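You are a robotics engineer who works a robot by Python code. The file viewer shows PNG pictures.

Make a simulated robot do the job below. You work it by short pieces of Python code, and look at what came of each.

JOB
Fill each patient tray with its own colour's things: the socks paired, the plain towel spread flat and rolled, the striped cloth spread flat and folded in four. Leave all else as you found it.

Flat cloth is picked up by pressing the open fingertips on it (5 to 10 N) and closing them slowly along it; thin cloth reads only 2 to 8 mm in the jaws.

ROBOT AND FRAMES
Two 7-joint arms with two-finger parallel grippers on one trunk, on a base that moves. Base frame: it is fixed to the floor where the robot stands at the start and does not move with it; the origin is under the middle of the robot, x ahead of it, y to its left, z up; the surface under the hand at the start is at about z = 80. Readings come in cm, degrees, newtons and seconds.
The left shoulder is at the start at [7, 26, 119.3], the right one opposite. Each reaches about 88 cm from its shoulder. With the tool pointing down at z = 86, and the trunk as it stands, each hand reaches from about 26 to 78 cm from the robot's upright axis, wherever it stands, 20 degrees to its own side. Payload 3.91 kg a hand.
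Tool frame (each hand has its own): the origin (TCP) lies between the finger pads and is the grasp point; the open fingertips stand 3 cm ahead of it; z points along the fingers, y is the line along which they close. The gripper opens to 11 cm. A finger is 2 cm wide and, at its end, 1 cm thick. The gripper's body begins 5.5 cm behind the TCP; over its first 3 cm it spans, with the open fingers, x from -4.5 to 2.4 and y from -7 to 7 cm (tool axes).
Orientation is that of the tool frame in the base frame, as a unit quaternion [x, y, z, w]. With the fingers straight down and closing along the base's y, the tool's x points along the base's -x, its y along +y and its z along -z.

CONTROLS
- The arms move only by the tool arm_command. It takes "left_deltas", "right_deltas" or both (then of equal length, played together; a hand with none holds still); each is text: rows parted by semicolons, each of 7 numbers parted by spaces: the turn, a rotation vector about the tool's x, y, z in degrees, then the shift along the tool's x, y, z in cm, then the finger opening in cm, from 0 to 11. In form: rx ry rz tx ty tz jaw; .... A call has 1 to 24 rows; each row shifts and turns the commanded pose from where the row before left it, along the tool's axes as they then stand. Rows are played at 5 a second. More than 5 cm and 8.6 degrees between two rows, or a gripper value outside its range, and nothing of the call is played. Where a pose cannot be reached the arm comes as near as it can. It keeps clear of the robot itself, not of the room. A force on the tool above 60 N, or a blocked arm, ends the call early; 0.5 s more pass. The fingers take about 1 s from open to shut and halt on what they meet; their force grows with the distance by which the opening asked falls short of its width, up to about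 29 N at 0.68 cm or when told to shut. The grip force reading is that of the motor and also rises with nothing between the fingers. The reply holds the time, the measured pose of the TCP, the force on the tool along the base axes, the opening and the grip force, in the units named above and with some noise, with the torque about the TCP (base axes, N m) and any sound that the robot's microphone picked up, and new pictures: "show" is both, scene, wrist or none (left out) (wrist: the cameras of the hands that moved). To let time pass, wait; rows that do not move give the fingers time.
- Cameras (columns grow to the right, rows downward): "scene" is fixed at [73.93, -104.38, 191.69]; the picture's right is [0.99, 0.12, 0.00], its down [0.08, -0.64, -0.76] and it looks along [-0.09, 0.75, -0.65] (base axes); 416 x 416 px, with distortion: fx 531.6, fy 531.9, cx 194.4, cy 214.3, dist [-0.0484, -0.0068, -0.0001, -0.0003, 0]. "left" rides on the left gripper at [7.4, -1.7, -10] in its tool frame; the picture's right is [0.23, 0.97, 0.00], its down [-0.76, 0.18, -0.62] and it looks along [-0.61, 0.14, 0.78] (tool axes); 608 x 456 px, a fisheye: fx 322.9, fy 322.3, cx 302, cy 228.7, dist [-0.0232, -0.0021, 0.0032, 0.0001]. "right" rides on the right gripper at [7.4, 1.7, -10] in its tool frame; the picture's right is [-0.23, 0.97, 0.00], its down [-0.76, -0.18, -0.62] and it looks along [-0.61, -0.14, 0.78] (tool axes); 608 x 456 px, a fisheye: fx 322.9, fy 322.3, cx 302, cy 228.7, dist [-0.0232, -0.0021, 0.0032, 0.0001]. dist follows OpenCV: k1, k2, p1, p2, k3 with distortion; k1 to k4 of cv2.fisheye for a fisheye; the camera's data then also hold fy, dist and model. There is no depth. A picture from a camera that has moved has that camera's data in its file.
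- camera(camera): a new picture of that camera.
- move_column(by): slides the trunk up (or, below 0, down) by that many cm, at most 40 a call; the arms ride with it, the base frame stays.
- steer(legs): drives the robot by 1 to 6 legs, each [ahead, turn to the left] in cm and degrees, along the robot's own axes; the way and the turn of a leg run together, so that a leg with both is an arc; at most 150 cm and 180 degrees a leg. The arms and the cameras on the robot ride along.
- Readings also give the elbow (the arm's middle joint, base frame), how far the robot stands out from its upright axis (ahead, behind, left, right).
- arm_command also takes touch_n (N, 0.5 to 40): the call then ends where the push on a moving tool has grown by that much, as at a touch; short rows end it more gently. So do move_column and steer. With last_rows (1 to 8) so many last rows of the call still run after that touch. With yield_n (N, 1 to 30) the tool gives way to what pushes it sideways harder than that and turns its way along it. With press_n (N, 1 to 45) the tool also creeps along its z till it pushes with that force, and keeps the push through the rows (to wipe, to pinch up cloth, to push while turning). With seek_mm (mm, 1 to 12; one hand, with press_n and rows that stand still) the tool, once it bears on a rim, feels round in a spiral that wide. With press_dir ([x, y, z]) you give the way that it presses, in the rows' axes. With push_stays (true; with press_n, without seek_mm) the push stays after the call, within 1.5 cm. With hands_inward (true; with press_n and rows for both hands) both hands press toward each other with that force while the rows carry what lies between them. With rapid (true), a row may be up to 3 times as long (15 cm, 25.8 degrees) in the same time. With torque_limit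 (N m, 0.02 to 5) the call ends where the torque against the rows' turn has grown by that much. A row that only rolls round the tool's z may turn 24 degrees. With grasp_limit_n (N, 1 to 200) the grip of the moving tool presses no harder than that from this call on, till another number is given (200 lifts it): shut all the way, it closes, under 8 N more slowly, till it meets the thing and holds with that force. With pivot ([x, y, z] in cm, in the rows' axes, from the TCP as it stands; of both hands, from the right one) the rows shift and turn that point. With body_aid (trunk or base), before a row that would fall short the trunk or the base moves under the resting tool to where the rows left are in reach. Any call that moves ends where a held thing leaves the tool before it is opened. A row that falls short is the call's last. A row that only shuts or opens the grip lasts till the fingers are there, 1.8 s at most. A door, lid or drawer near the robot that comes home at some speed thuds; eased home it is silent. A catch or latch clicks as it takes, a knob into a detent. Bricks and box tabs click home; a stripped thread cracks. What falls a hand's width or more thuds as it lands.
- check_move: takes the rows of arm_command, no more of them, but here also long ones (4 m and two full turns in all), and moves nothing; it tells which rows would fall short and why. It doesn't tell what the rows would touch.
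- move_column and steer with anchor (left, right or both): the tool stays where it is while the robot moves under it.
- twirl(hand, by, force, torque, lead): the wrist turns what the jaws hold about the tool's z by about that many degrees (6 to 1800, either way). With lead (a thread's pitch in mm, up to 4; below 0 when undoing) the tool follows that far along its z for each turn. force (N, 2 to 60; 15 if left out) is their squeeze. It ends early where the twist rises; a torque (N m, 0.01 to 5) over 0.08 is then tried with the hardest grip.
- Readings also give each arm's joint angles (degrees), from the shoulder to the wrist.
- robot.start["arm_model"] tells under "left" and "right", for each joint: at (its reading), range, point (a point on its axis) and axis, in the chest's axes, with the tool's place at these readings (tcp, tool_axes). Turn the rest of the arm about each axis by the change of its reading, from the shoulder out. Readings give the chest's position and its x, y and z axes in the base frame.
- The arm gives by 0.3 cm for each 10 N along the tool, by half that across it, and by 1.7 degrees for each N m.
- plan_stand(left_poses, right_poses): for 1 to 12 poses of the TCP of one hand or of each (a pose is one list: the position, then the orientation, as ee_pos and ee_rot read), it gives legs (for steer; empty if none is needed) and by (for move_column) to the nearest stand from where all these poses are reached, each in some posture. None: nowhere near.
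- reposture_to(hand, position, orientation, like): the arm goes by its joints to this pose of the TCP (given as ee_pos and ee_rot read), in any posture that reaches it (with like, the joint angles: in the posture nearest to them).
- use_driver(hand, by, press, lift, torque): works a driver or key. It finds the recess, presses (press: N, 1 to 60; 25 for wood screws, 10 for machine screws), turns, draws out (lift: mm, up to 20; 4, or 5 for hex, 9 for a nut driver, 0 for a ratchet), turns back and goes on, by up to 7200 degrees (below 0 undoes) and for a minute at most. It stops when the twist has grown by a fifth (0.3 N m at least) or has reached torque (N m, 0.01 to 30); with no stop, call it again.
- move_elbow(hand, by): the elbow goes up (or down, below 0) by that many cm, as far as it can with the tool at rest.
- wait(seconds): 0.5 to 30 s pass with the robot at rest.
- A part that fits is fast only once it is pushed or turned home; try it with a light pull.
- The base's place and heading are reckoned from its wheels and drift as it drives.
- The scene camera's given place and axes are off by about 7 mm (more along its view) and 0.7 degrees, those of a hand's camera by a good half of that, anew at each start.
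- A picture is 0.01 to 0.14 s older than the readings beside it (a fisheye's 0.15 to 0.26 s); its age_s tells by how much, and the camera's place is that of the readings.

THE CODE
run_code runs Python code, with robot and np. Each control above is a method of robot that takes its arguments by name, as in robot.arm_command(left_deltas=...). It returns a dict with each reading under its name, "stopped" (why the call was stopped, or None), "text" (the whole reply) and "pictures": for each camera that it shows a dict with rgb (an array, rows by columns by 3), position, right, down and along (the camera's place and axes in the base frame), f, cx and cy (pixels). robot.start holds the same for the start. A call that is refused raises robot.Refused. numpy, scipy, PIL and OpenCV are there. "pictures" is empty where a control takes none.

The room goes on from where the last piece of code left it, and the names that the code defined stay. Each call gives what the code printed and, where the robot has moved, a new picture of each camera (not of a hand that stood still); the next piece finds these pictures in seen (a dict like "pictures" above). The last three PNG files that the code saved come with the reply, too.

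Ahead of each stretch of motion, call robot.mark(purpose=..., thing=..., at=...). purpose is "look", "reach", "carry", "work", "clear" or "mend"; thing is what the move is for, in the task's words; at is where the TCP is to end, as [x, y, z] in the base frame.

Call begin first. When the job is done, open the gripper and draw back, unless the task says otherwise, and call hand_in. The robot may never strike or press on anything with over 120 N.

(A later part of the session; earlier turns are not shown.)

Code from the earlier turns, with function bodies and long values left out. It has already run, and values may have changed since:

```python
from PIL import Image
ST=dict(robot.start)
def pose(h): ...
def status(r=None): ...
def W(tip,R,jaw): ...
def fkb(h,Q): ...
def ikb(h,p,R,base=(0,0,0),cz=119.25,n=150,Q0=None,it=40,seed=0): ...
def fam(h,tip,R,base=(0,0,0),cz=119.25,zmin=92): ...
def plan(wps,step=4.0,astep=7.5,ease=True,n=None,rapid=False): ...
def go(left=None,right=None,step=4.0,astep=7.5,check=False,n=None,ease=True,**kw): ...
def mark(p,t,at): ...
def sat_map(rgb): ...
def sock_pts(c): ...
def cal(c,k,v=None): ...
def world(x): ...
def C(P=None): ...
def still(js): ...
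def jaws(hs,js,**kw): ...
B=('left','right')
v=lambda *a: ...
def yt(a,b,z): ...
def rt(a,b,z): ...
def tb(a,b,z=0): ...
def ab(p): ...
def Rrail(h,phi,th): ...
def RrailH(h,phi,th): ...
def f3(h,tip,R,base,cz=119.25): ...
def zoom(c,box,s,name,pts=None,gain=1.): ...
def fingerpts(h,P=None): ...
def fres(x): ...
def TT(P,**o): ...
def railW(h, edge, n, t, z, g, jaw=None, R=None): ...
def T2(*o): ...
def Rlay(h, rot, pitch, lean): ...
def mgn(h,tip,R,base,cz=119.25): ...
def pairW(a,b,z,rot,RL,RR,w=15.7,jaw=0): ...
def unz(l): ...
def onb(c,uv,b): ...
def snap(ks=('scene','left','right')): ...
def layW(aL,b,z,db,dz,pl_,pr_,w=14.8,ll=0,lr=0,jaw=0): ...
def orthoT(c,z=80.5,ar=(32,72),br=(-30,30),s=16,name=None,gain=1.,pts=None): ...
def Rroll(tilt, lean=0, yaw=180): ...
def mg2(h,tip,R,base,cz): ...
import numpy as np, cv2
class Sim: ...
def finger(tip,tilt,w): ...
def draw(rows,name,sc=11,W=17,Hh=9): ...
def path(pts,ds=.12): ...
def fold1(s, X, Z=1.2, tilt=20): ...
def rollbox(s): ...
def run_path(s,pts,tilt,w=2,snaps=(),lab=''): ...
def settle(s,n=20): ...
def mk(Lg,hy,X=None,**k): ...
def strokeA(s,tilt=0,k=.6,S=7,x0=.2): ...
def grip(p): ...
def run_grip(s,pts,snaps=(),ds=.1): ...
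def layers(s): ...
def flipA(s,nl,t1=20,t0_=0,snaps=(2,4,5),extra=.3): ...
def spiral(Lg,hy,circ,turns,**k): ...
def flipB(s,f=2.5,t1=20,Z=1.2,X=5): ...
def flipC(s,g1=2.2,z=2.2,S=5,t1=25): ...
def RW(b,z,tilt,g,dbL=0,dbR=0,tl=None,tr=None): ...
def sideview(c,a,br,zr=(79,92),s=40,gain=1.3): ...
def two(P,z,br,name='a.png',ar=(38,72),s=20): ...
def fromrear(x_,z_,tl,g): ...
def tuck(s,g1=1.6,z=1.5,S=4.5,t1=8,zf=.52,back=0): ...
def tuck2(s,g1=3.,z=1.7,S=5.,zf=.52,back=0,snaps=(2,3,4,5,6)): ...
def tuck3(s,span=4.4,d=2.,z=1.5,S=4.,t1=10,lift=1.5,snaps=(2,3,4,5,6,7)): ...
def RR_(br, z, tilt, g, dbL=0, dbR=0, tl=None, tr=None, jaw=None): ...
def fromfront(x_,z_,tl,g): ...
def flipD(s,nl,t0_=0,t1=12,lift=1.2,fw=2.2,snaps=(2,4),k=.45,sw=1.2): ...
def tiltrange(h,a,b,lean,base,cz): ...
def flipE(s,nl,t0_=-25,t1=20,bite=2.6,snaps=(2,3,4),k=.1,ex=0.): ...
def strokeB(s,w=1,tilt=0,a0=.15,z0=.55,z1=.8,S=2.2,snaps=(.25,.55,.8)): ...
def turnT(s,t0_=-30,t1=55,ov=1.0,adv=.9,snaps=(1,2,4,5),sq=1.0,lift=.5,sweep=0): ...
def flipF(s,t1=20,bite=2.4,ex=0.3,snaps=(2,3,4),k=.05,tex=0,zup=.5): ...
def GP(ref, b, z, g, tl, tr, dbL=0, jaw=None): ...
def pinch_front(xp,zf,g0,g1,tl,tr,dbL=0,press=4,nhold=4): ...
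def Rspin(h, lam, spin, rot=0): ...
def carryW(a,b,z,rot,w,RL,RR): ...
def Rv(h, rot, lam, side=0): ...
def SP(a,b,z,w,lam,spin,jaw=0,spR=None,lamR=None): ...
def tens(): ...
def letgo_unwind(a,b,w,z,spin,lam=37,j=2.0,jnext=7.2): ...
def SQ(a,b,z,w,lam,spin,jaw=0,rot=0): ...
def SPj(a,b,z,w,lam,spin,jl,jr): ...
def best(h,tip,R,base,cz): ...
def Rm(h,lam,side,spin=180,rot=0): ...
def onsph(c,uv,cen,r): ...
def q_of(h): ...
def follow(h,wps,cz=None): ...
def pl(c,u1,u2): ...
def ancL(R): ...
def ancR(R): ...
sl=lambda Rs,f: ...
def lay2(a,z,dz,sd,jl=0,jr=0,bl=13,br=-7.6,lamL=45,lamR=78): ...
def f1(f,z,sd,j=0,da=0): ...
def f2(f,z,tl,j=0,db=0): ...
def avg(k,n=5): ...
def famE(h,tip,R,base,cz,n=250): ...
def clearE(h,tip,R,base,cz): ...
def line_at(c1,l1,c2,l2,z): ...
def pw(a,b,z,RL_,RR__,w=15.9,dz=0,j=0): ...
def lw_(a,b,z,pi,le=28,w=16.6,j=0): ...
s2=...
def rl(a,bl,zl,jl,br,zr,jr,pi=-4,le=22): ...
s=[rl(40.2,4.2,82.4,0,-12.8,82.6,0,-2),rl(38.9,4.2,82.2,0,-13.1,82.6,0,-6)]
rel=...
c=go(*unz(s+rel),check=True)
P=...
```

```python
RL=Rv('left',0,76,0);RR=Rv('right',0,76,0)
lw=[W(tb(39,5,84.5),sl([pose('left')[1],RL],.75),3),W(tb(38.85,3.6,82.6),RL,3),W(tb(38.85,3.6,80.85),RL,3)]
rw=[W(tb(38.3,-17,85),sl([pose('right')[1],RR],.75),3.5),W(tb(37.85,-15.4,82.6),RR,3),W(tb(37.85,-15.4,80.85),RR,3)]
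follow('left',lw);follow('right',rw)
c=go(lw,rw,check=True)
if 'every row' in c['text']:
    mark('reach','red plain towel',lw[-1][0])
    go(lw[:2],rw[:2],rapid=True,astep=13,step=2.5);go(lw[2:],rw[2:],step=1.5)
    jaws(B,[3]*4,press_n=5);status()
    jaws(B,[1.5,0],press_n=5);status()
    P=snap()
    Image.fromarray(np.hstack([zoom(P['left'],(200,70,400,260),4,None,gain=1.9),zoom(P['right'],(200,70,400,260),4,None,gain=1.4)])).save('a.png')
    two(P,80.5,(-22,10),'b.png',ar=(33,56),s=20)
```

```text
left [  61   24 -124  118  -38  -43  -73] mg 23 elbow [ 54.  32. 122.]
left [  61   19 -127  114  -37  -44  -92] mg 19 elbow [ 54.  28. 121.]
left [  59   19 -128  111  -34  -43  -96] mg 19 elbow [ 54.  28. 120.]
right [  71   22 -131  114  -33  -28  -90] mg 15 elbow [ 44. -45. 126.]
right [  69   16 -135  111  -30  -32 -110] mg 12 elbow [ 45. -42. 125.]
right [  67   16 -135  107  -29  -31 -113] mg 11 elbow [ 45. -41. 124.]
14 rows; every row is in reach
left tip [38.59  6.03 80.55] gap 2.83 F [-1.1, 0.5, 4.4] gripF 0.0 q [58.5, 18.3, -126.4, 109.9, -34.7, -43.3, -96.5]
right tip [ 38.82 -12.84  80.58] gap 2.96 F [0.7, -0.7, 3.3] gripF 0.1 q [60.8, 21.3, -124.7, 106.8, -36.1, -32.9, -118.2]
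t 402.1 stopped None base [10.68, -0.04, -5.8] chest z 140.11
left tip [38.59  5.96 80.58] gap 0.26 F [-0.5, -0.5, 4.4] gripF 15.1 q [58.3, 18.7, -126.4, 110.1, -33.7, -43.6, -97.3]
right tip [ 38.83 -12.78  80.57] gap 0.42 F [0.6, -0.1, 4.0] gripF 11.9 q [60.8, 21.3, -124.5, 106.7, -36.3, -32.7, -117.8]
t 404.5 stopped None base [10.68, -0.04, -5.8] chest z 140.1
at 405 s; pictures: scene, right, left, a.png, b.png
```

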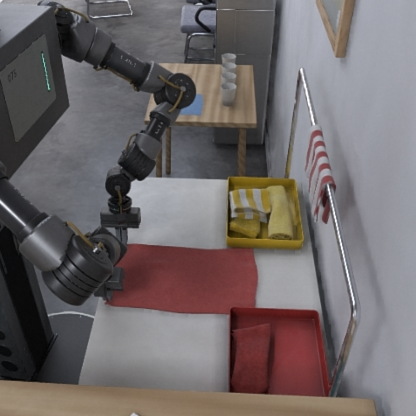

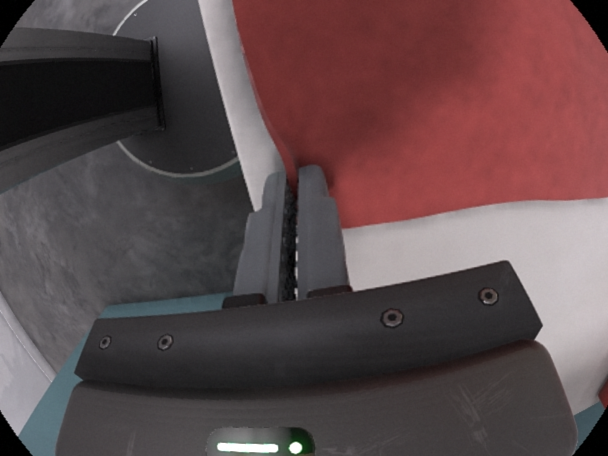

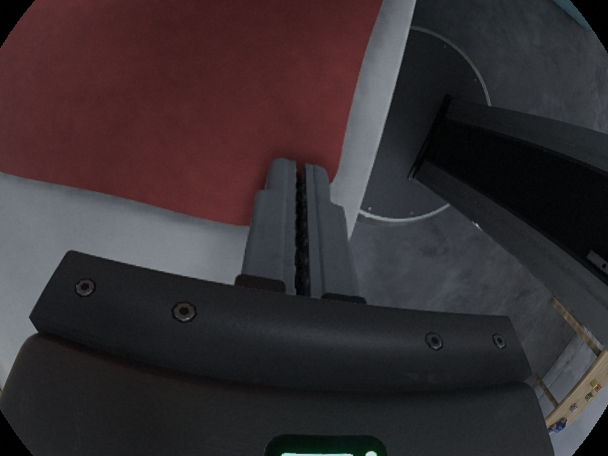

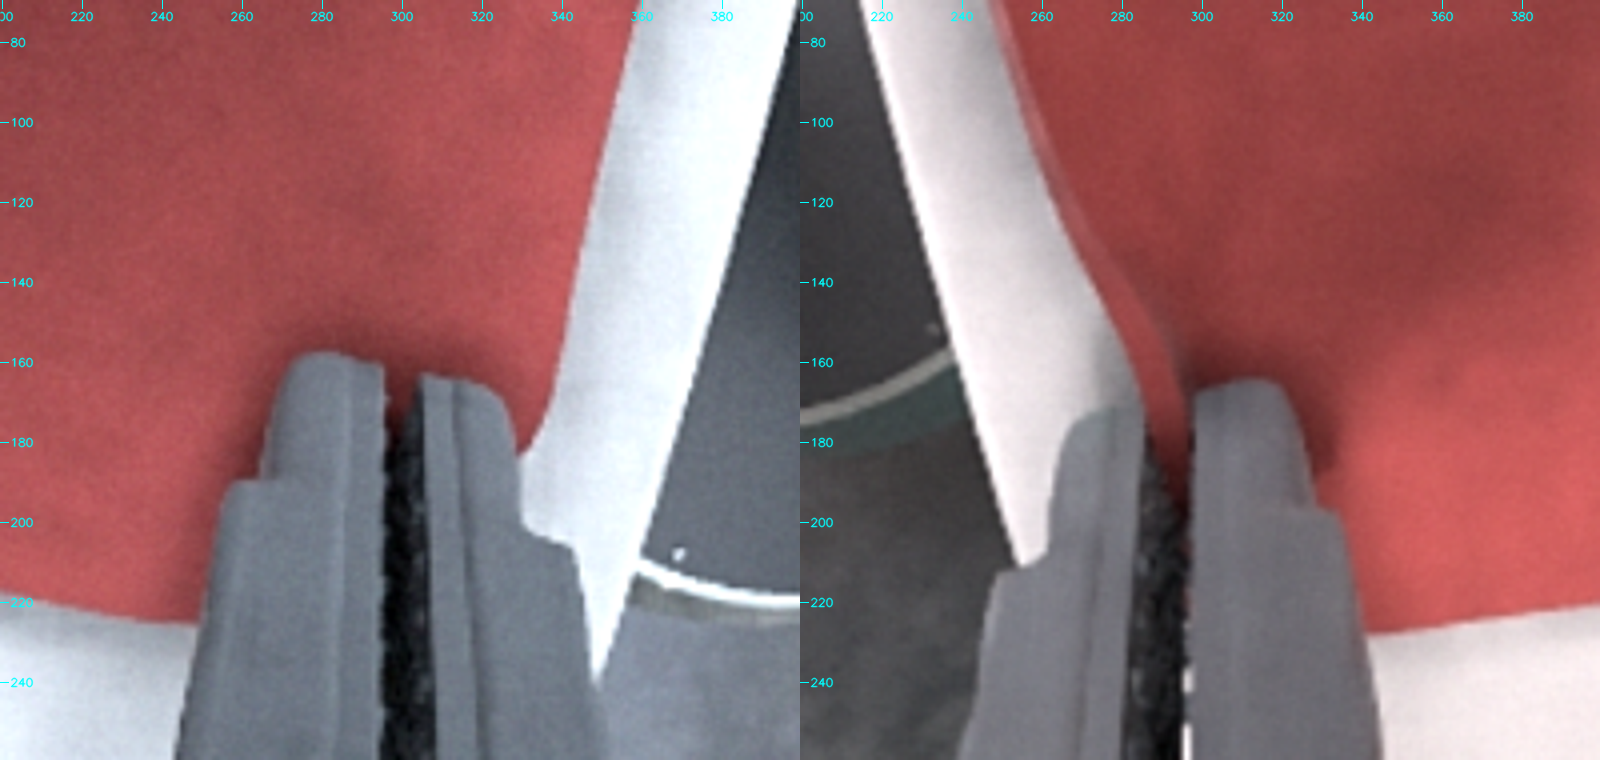

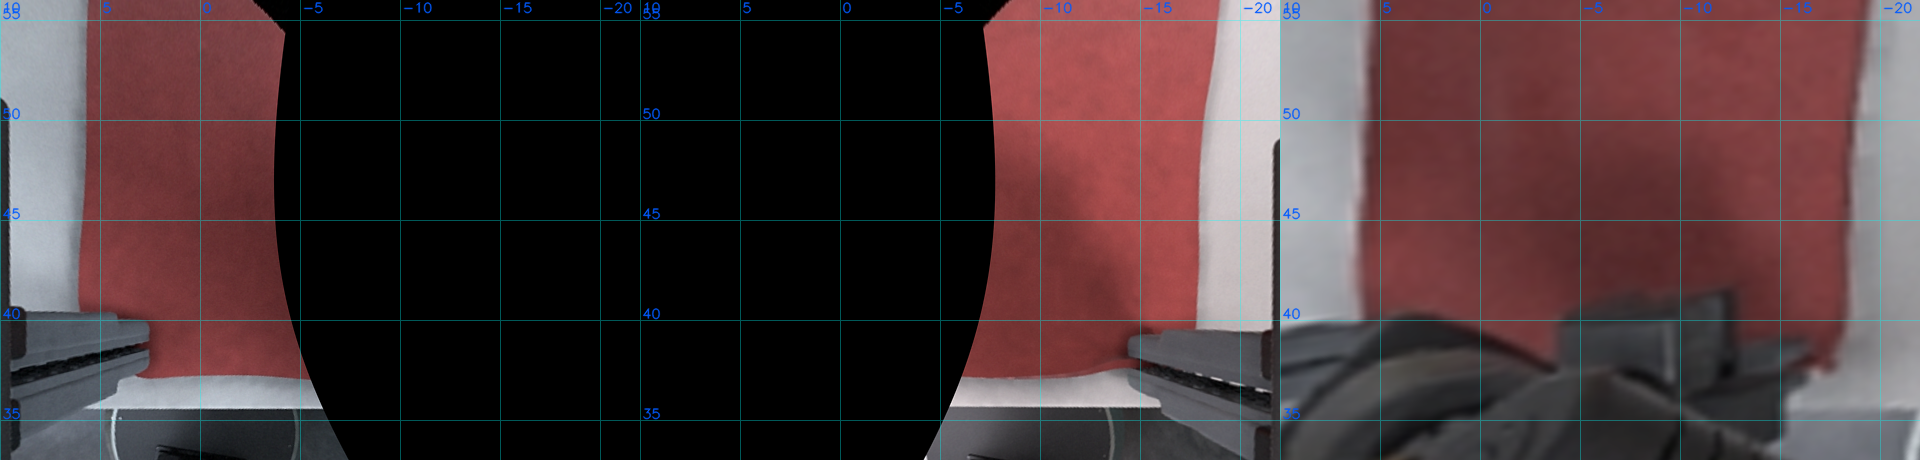

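```python
mark('work','red plain towel',W(tb(42.7,3.6,81.6),RL,0)[0])
go([W(tb(39.1,3.6,82.2),RL,0),W(tb(40.2,3.6,83.4),RL,0)],[W(tb(38.2,-15.4,82.2),RR,0),W(tb(39.9,-15.4,83.6),RR,0)],step=1.2);status()
P=snap()
Image.fromarray(np.hstack([zoom(P['left'],(200,70,400,260),4,None,gain=1.9),zoom(P['right'],(200,70,400,260),4,None,gain=1.4)])).save('a.png')
```

```text
left tip [39.87  6.14 83.23] gap 0.25 F [-1.0, -1.2, 0.2] gripF 14.8 q [62.2, 18.8, -124.9, 113.6, -39.6, -42.0, -91.8]
right tip [ 40.8  -12.84  83.44] gap 0.42 F [0.1, 0.2, 0.2] gripF 12.0 q [64.9, 21.6, -122.8, 109.4, -40.4, -30.5, -114.1]
t 406.0 stopped None base [10.68, -0.04, -5.8] chest z 140.1
at 406 s; pictures: scene, right, left, a.png
```

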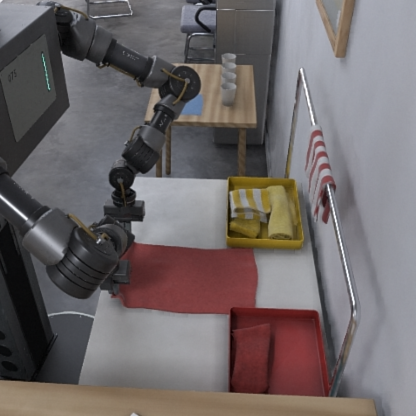

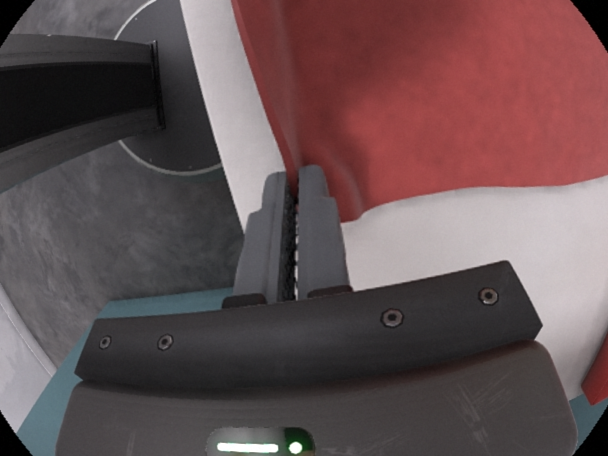

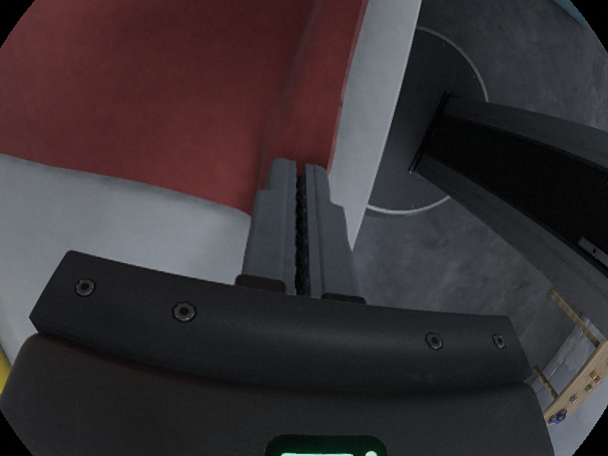

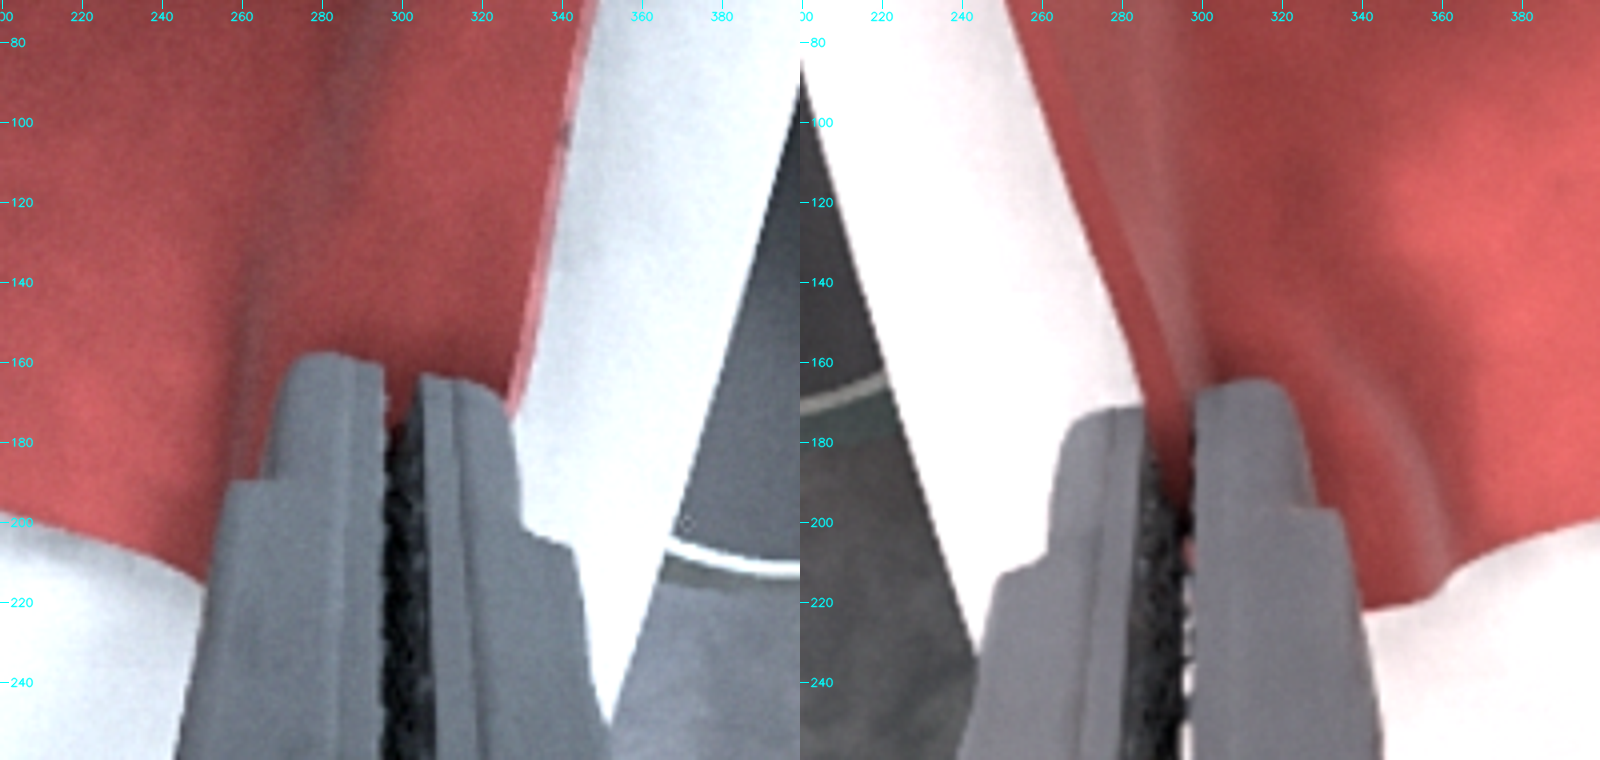

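```python
def g1(al,ar,z,sd,j=0):return W(tb(al,3.6,z),Rv('left',0,76,sd),j),W(tb(ar,-15.4,z),Rv('right',0,76,sd),j)
s=[g1(41.8,41.8,83.6,-10),g1(43.0,43.3,82.5,-20),g1(43.4,43.8,81.7,-24)]
c=go(*unz(s),check=True)
if 'every row' in c['text']:
    go(*unz(s),step=1.5,astep=6);status()
    P=snap()
    Image.fromarray(np.hstack([zoom(P['left'],(200,30,440,260),4,None,gain=1.9),zoom(P['right'],(160,30,400,260),4,None,gain=1.4)])).save('a.png')
    two(P,81,(-22,10),'b.png',ar=(33,56),s=20)
```

```text
5 rows; every row is in reach
left tip [43.12  6.47 81.77] gap 0.25 F [-1.0, -1.2, 1.4] gripF 14.1 q [64.1, 20.0, -120.7, 92.0, -41.3, 0.7, -99.9]
right tip [ 44.68 -12.43  81.8 ] gap 0.4 F [0.4, 0.6, 1.0] gripF 11.7 q [66.5, 11.8, -120.8, 79.4, -50.9, 10.7, -118.4]
t 407.7 stopped None base [10.68, -0.04, -5.8] chest z 140.1
at 408 s; pictures: scene, right, left, a.png, b.png
```

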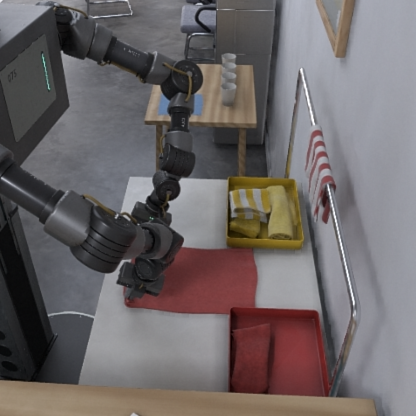

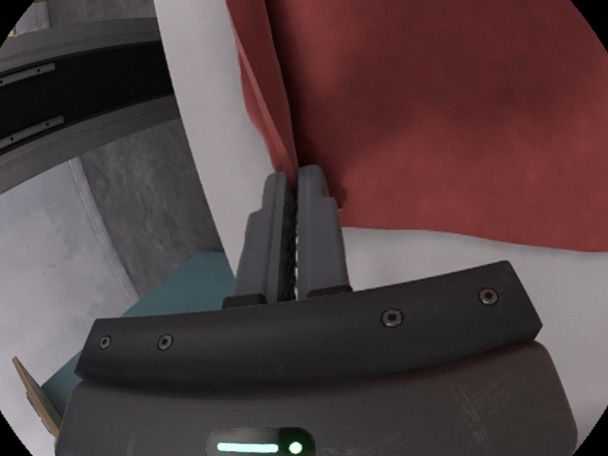

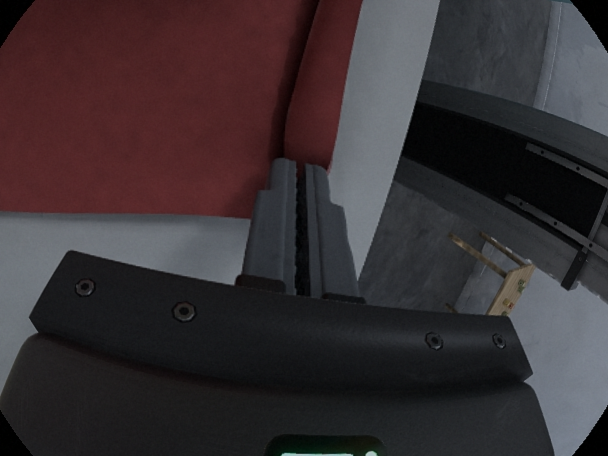

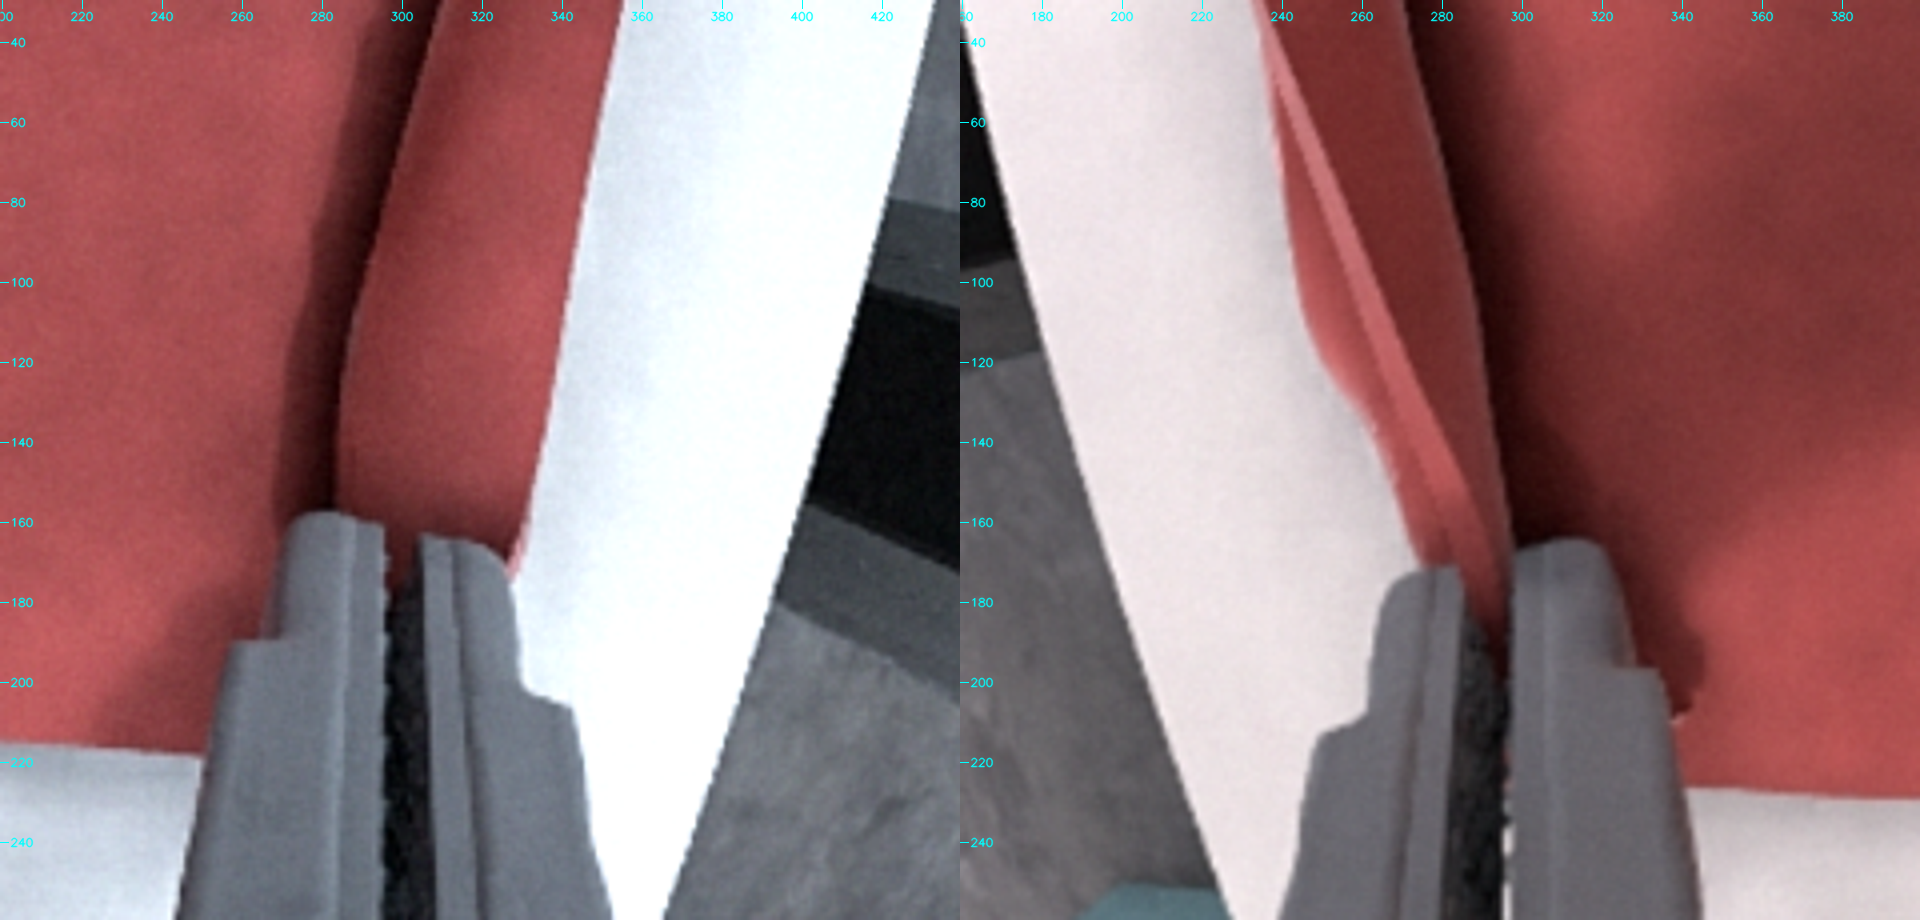

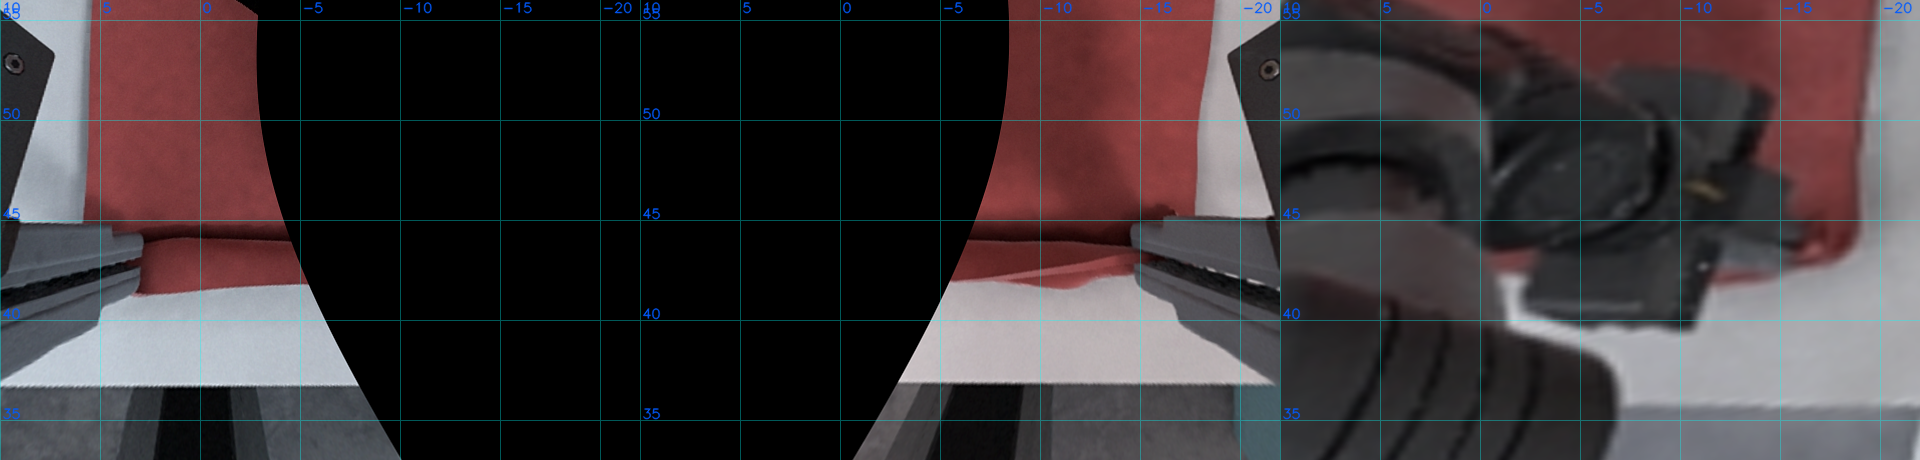

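```python
def g2(al,ar,zl,zr,sd,j=0):return W(tb(al,3.6,zl),Rv('left',0,76,sd),j),W(tb(ar,-15.4,zr),Rv('right',0,76,sd),j)
rel=[g2(43.9,44.2,81.8,81.8,-25,0),g2(44.6,44.9,82.2,82.0,-24,1.6),g2(45.6,46.0,82.9,82.3,-22,2.6),g2(47.2,47.8,83.6,82.6,-18,2.8),g2(47.5,48.2,85.8,85.5,-12,3.6)]
hov=[g2(44.5,44.5,86,86,0,5.5)]
c=go(*unz(rel+hov),check=True)
if 'every row' in c['text']:
    mark('work','red plain towel',rel[-1][0][0])
    go(*unz(rel),n=8,ease=False);go(*unz(hov));status()
    P=snap()
    Image.fromarray(np.hstack([zoom(P['left'],(200,0,440,230),4,None,gain=1.9),zoom(P['right'],(160,0,400,230),4,None,gain=1.4)])).save('a.png')
    two(P,81,(-22,10),'b.png',ar=(33,56),s=20)
```

```text
6 rows; every row is in reach
left tip [44.19  6.47 85.87] gap 5.45 F [-0.9, -0.6, 0.4] gripF 0.1 q [68.0, 20.7, -123.3, 113.9, -41.5, -36.1, -91.2]
right tip [ 45.44 -12.47  85.97] gap 5.51 F [0.5, -0.6, 0.3] gripF 0.1 q [69.8, 20.7, -120.2, 106.8, -43.8, -23.8, -112.5]
t 410.7 stopped None base [10.68, -0.04, -5.8] chest z 140.1
at 411 s; pictures: scene, right, left, a.png, b.png
```

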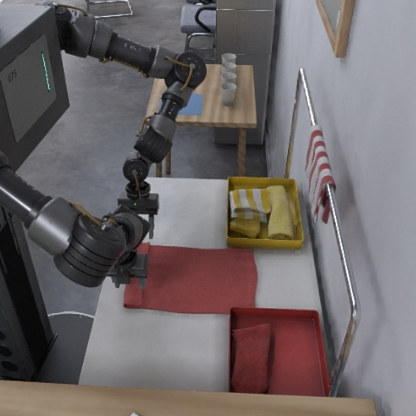

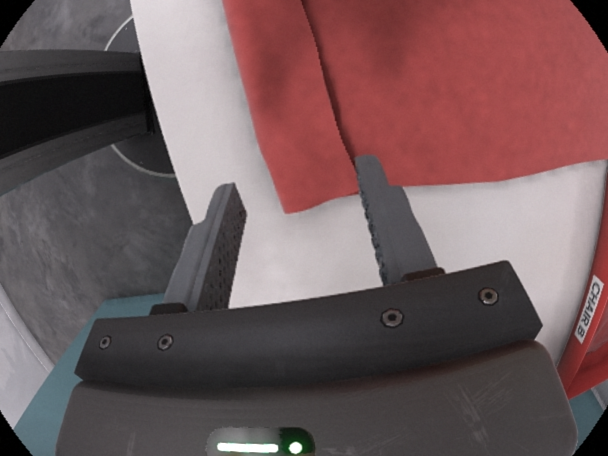

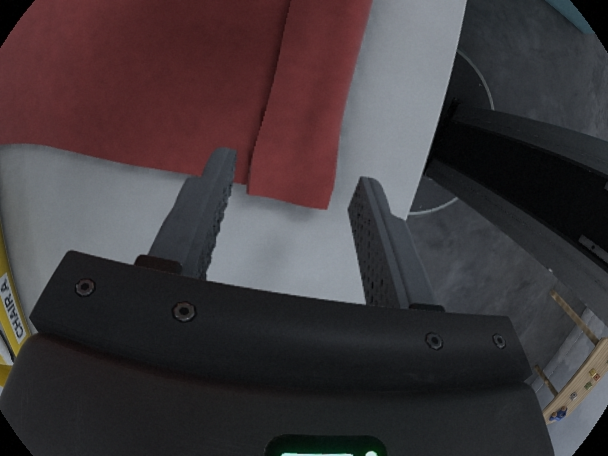

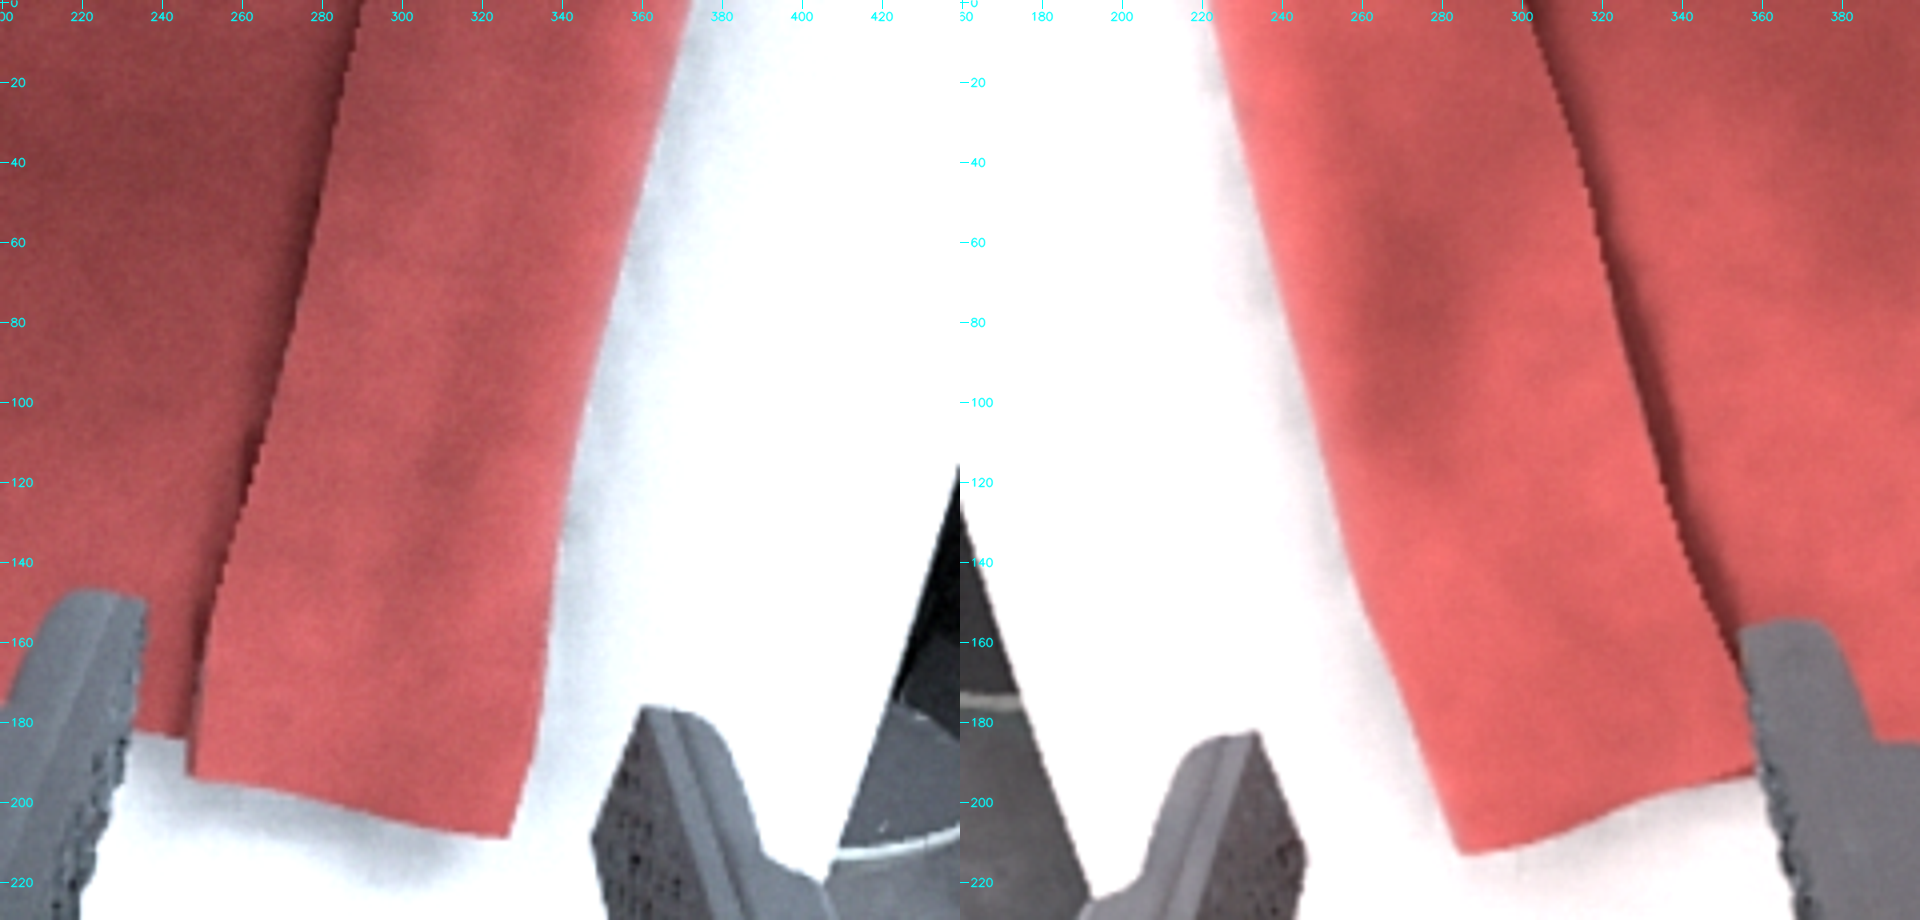

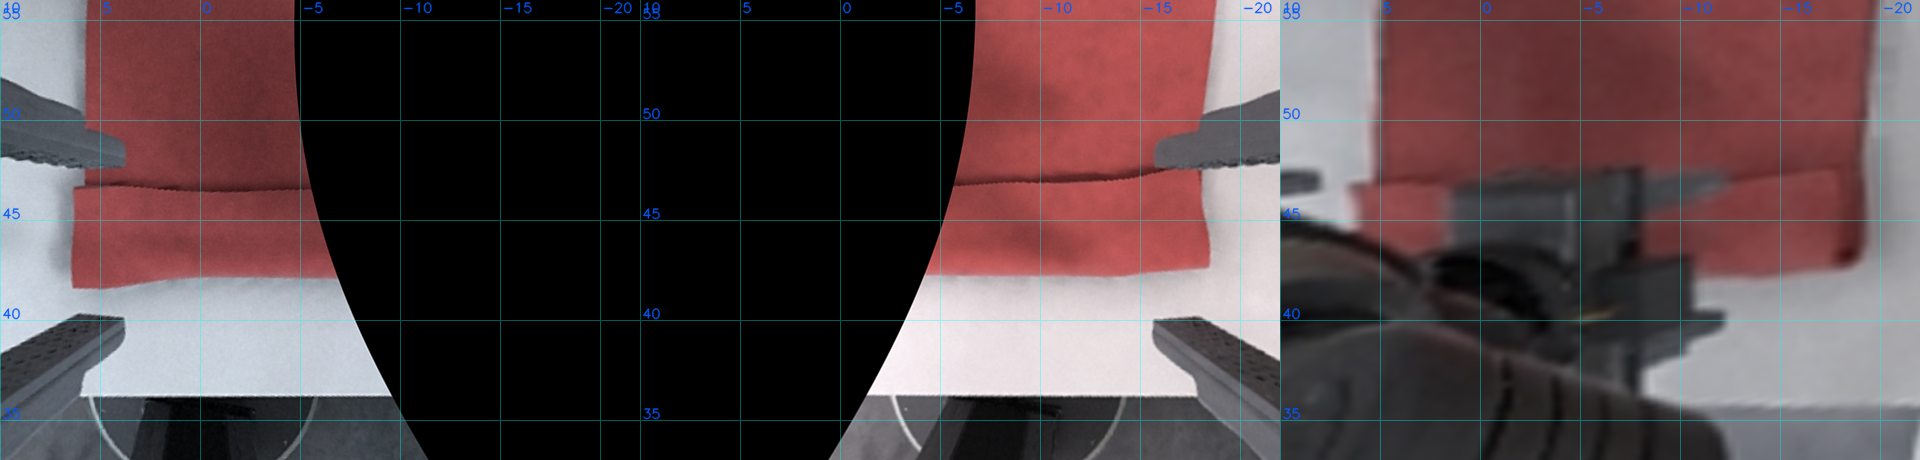

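```python
s=[SQ(44.6,-6,83.4,22,48,-1,6.2,2.3),SQ(44.6,-6,81.15,19.8,40,-2,6.2,2.3)]
seq=[SQ(46,-6,85,19.4,30,8,0,2),SQ(50,-6,90,19,19,60,0,1),SQ(54,-6,91.5,18.8,15,130),SQ(56,-6,91.5,18.8,15,200),SQ(54.5,-6,88.5,18.8,23,262),SQ(51,-6,85,18.8,33,292),SQ(49,-6,83.0,18.8,37,300)]
follow('left',unz(s+seq)[0]);follow('right',unz(s+seq)[1])
c=go(*unz(s),step=2,check=True)
if 'every row' in c['text']:
    mark('reach','red plain towel',s[-1][0][0]);go(*unz(s),step=2);status()
    mark('work','red plain towel',s[-1][0][0]);jaws(B,[0,0]);status();print(ab(ST['right_elbow']))
    P=snap()
    Image.fromarray(np.hstack([zoom(P['left'],(200,40,440,270),4,None,gain=1.9),zoom(P['right'],(160,40,400,270),4,None,gain=1.4)])).save('a.png')
```

```text
left [  52   41 -123  107    3  -17 -137] mg 23 elbow [ 48.  43. 120.]
left [  46   40 -122   98   12   -5 -142] mg 24 elbow [ 46.  42. 117.]
left [  45   43 -119   98   15    6 -133] mg 27 elbow [ 45.  44. 118.]
left [  42   47 -107   95   11   20  -81] mg 39 elbow [ 44.  46. 119.]
left [ 38  46 -92  89   0  29 -12] mg 54 elbow [ 43.  46. 117.]
left [ 32  44 -78  85 -13  31  52] mg 58 elbow [ 42.  45. 116.]
left [ 26  42 -67  87 -26  21 108] mg 57 elbow [ 40.  45. 114.]
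left [ 21  41 -63  92 -31   6 135] mg 36 elbow [ 38.  44. 112.]
left [ 19  40 -63  93 -31   0 142] mg 29 elbow [ 37.  44. 112.]
right [  59   35 -118   93  -18    6 -144] mg 27 elbow [ 37. -51. 122.]
right [  54   33 -117   84  -12   17 -149] mg 22 elbow [ 36. -50. 119.]
right [  52   35 -112   82  -11   28 -140] mg 32 elbow [ 35. -51. 119.]
right [ 48  36 -96  77 -21  40 -92] mg 51 elbow [ 33. -51. 118.]
right [ 44  31 -79  66 -40  45 -33] mg 44 elbow [ 34. -48. 116.]
right [ 42  25 -65  54 -60  42  21] mg 23 elbow [ 36. -45. 115.]
right [ 35  22 -47  53 -73  21  75] mg 11 elbow [ 34. -43. 112.]
right [ 27  22 -38  65 -73   3 108] mg 10 elbow [ 29. -43. 109.]
right [ 23  23 -37  68 -72  -3 116] mg 11 elbow [ 27. -43. 108.]
7 rows; every row is in reach
left tip [43.8   6.72 81.21] gap 6.24 F [-1.0, -1.4, 0.1] gripF 0.1 q [44.9, 39.8, -120.5, 98.7, 10.3, -5.9, -142.1]
right tip [ 45.84 -12.95  81.2 ] gap 6.21 F [0.6, -0.4, 0.2] gripF 0.1 q [54.1, 33.3, -118.0, 84.2, -11.1, 17.2, -149.2]
t 412.6 stopped None base [10.68, -0.04, -5.8] chest z 140.07
left tip [43.84  6.78 81.23] gap 1.04 F [-1.1, -1.9, 0.6] gripF 12.8 q [44.8, 40.0, -120.4, 98.6, 10.6, -5.6, -142.3]
right tip [ 45.9  -12.95  81.19] gap 1.25 F [1.2, -0.1, 2.4] gripF 10.7 q [53.9, 33.4, -117.9, 83.9, -10.9, 17.6, -149.5]
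t 416.2 stopped None base [10.68, -0.04, -5.8] chest z 140.07
[ 35.87 -49.72 119.4 ]
at 416 s; pictures: scene, right, left, a.png
```

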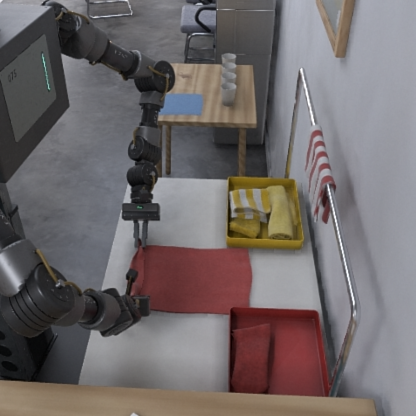

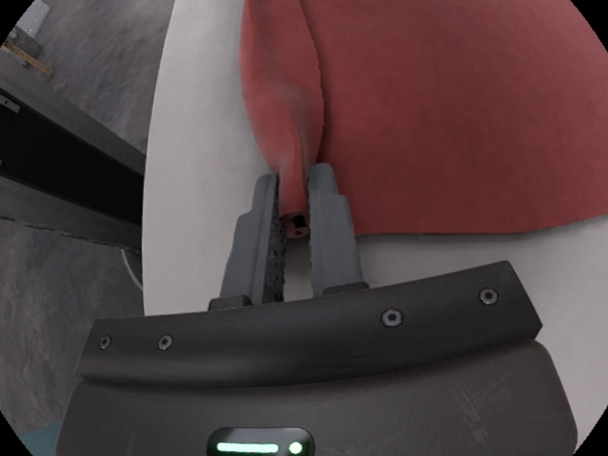

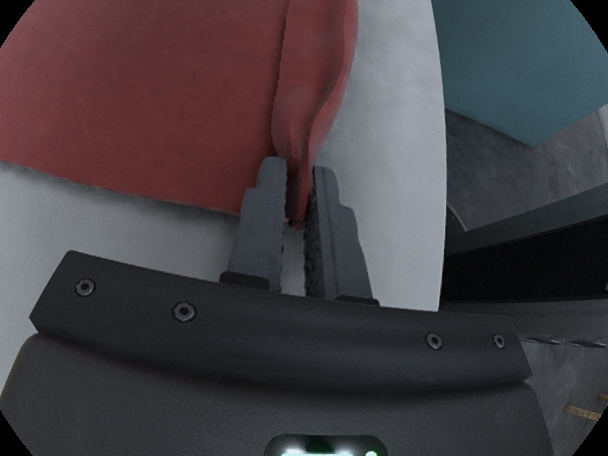

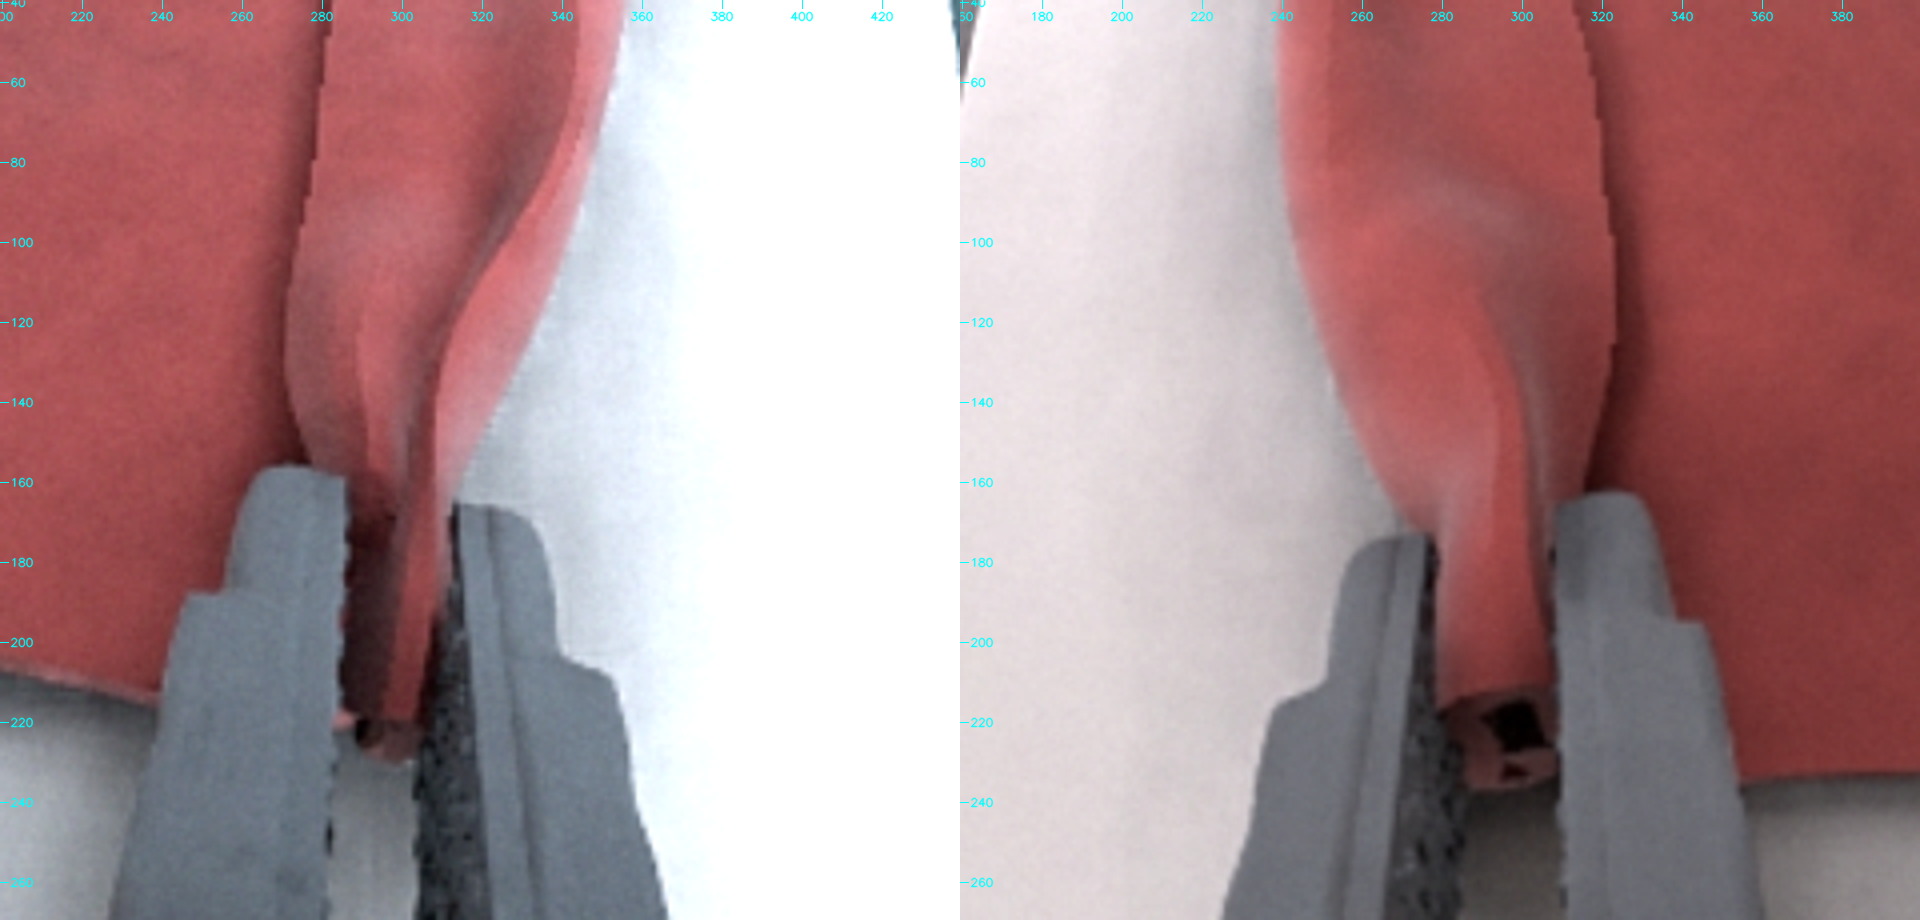

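```python
seq=[SQ(45.5,-6,85,19.4,30,8,0,2),SQ(48.5,-6,90,19,19,62,0,1),SQ(52,-6,91.5,18.8,15,135),SQ(53.5,-6,91.5,18.8,15,210),SQ(52.5,-6,88.5,18.8,23,276),SQ(49.5,-6,85,18.8,33,310),SQ(47.5,-6,82.9,18.8,37,320)]
c=go(*unz(seq),step=2.5,astep=14.5,rapid=True,check=True)
if 'every row' in c['text']:
    mark('work','red plain towel',seq[-1][0][0]);go(*unz(seq),step=2.5,astep=14.5,rapid=True);print(tens(),ab(ST['right_elbow']));status()
    P=snap();zoom(P['scene'],(100,200,270,340),6,'a.png',None,1.3)
    Image.fromarray(np.hstack([zoom(P['left'],(170,30,430,270),3,None,gain=1.9),zoom(P['right'],(170,30,430,270),3,None,gain=1.4)])).save('b.png')
```

```text
25 rows; every row is in reach
0.6 [ 26.04 -43.67 108.4 ]
left tip [47.21  6.38 82.81] gap 0.74 F [-1.2, -1.5, -0.2] gripF 13.4 q [16.8, 39.9, -61.9, 94.3, -31.2, -1.8, 160.9]
right tip [ 48.42 -12.35  82.82] gap 0.74 F [0.9, -0.2, -0.2] gripF 11.0 q [21.6, 24.9, -39.2, 72.2, -70.1, -1.9, 138.7]
t 422.6 stopped None base [10.68, -0.04, -5.8] chest z 140.13
at 423 s; pictures: scene, right, left, a.png, b.png
```

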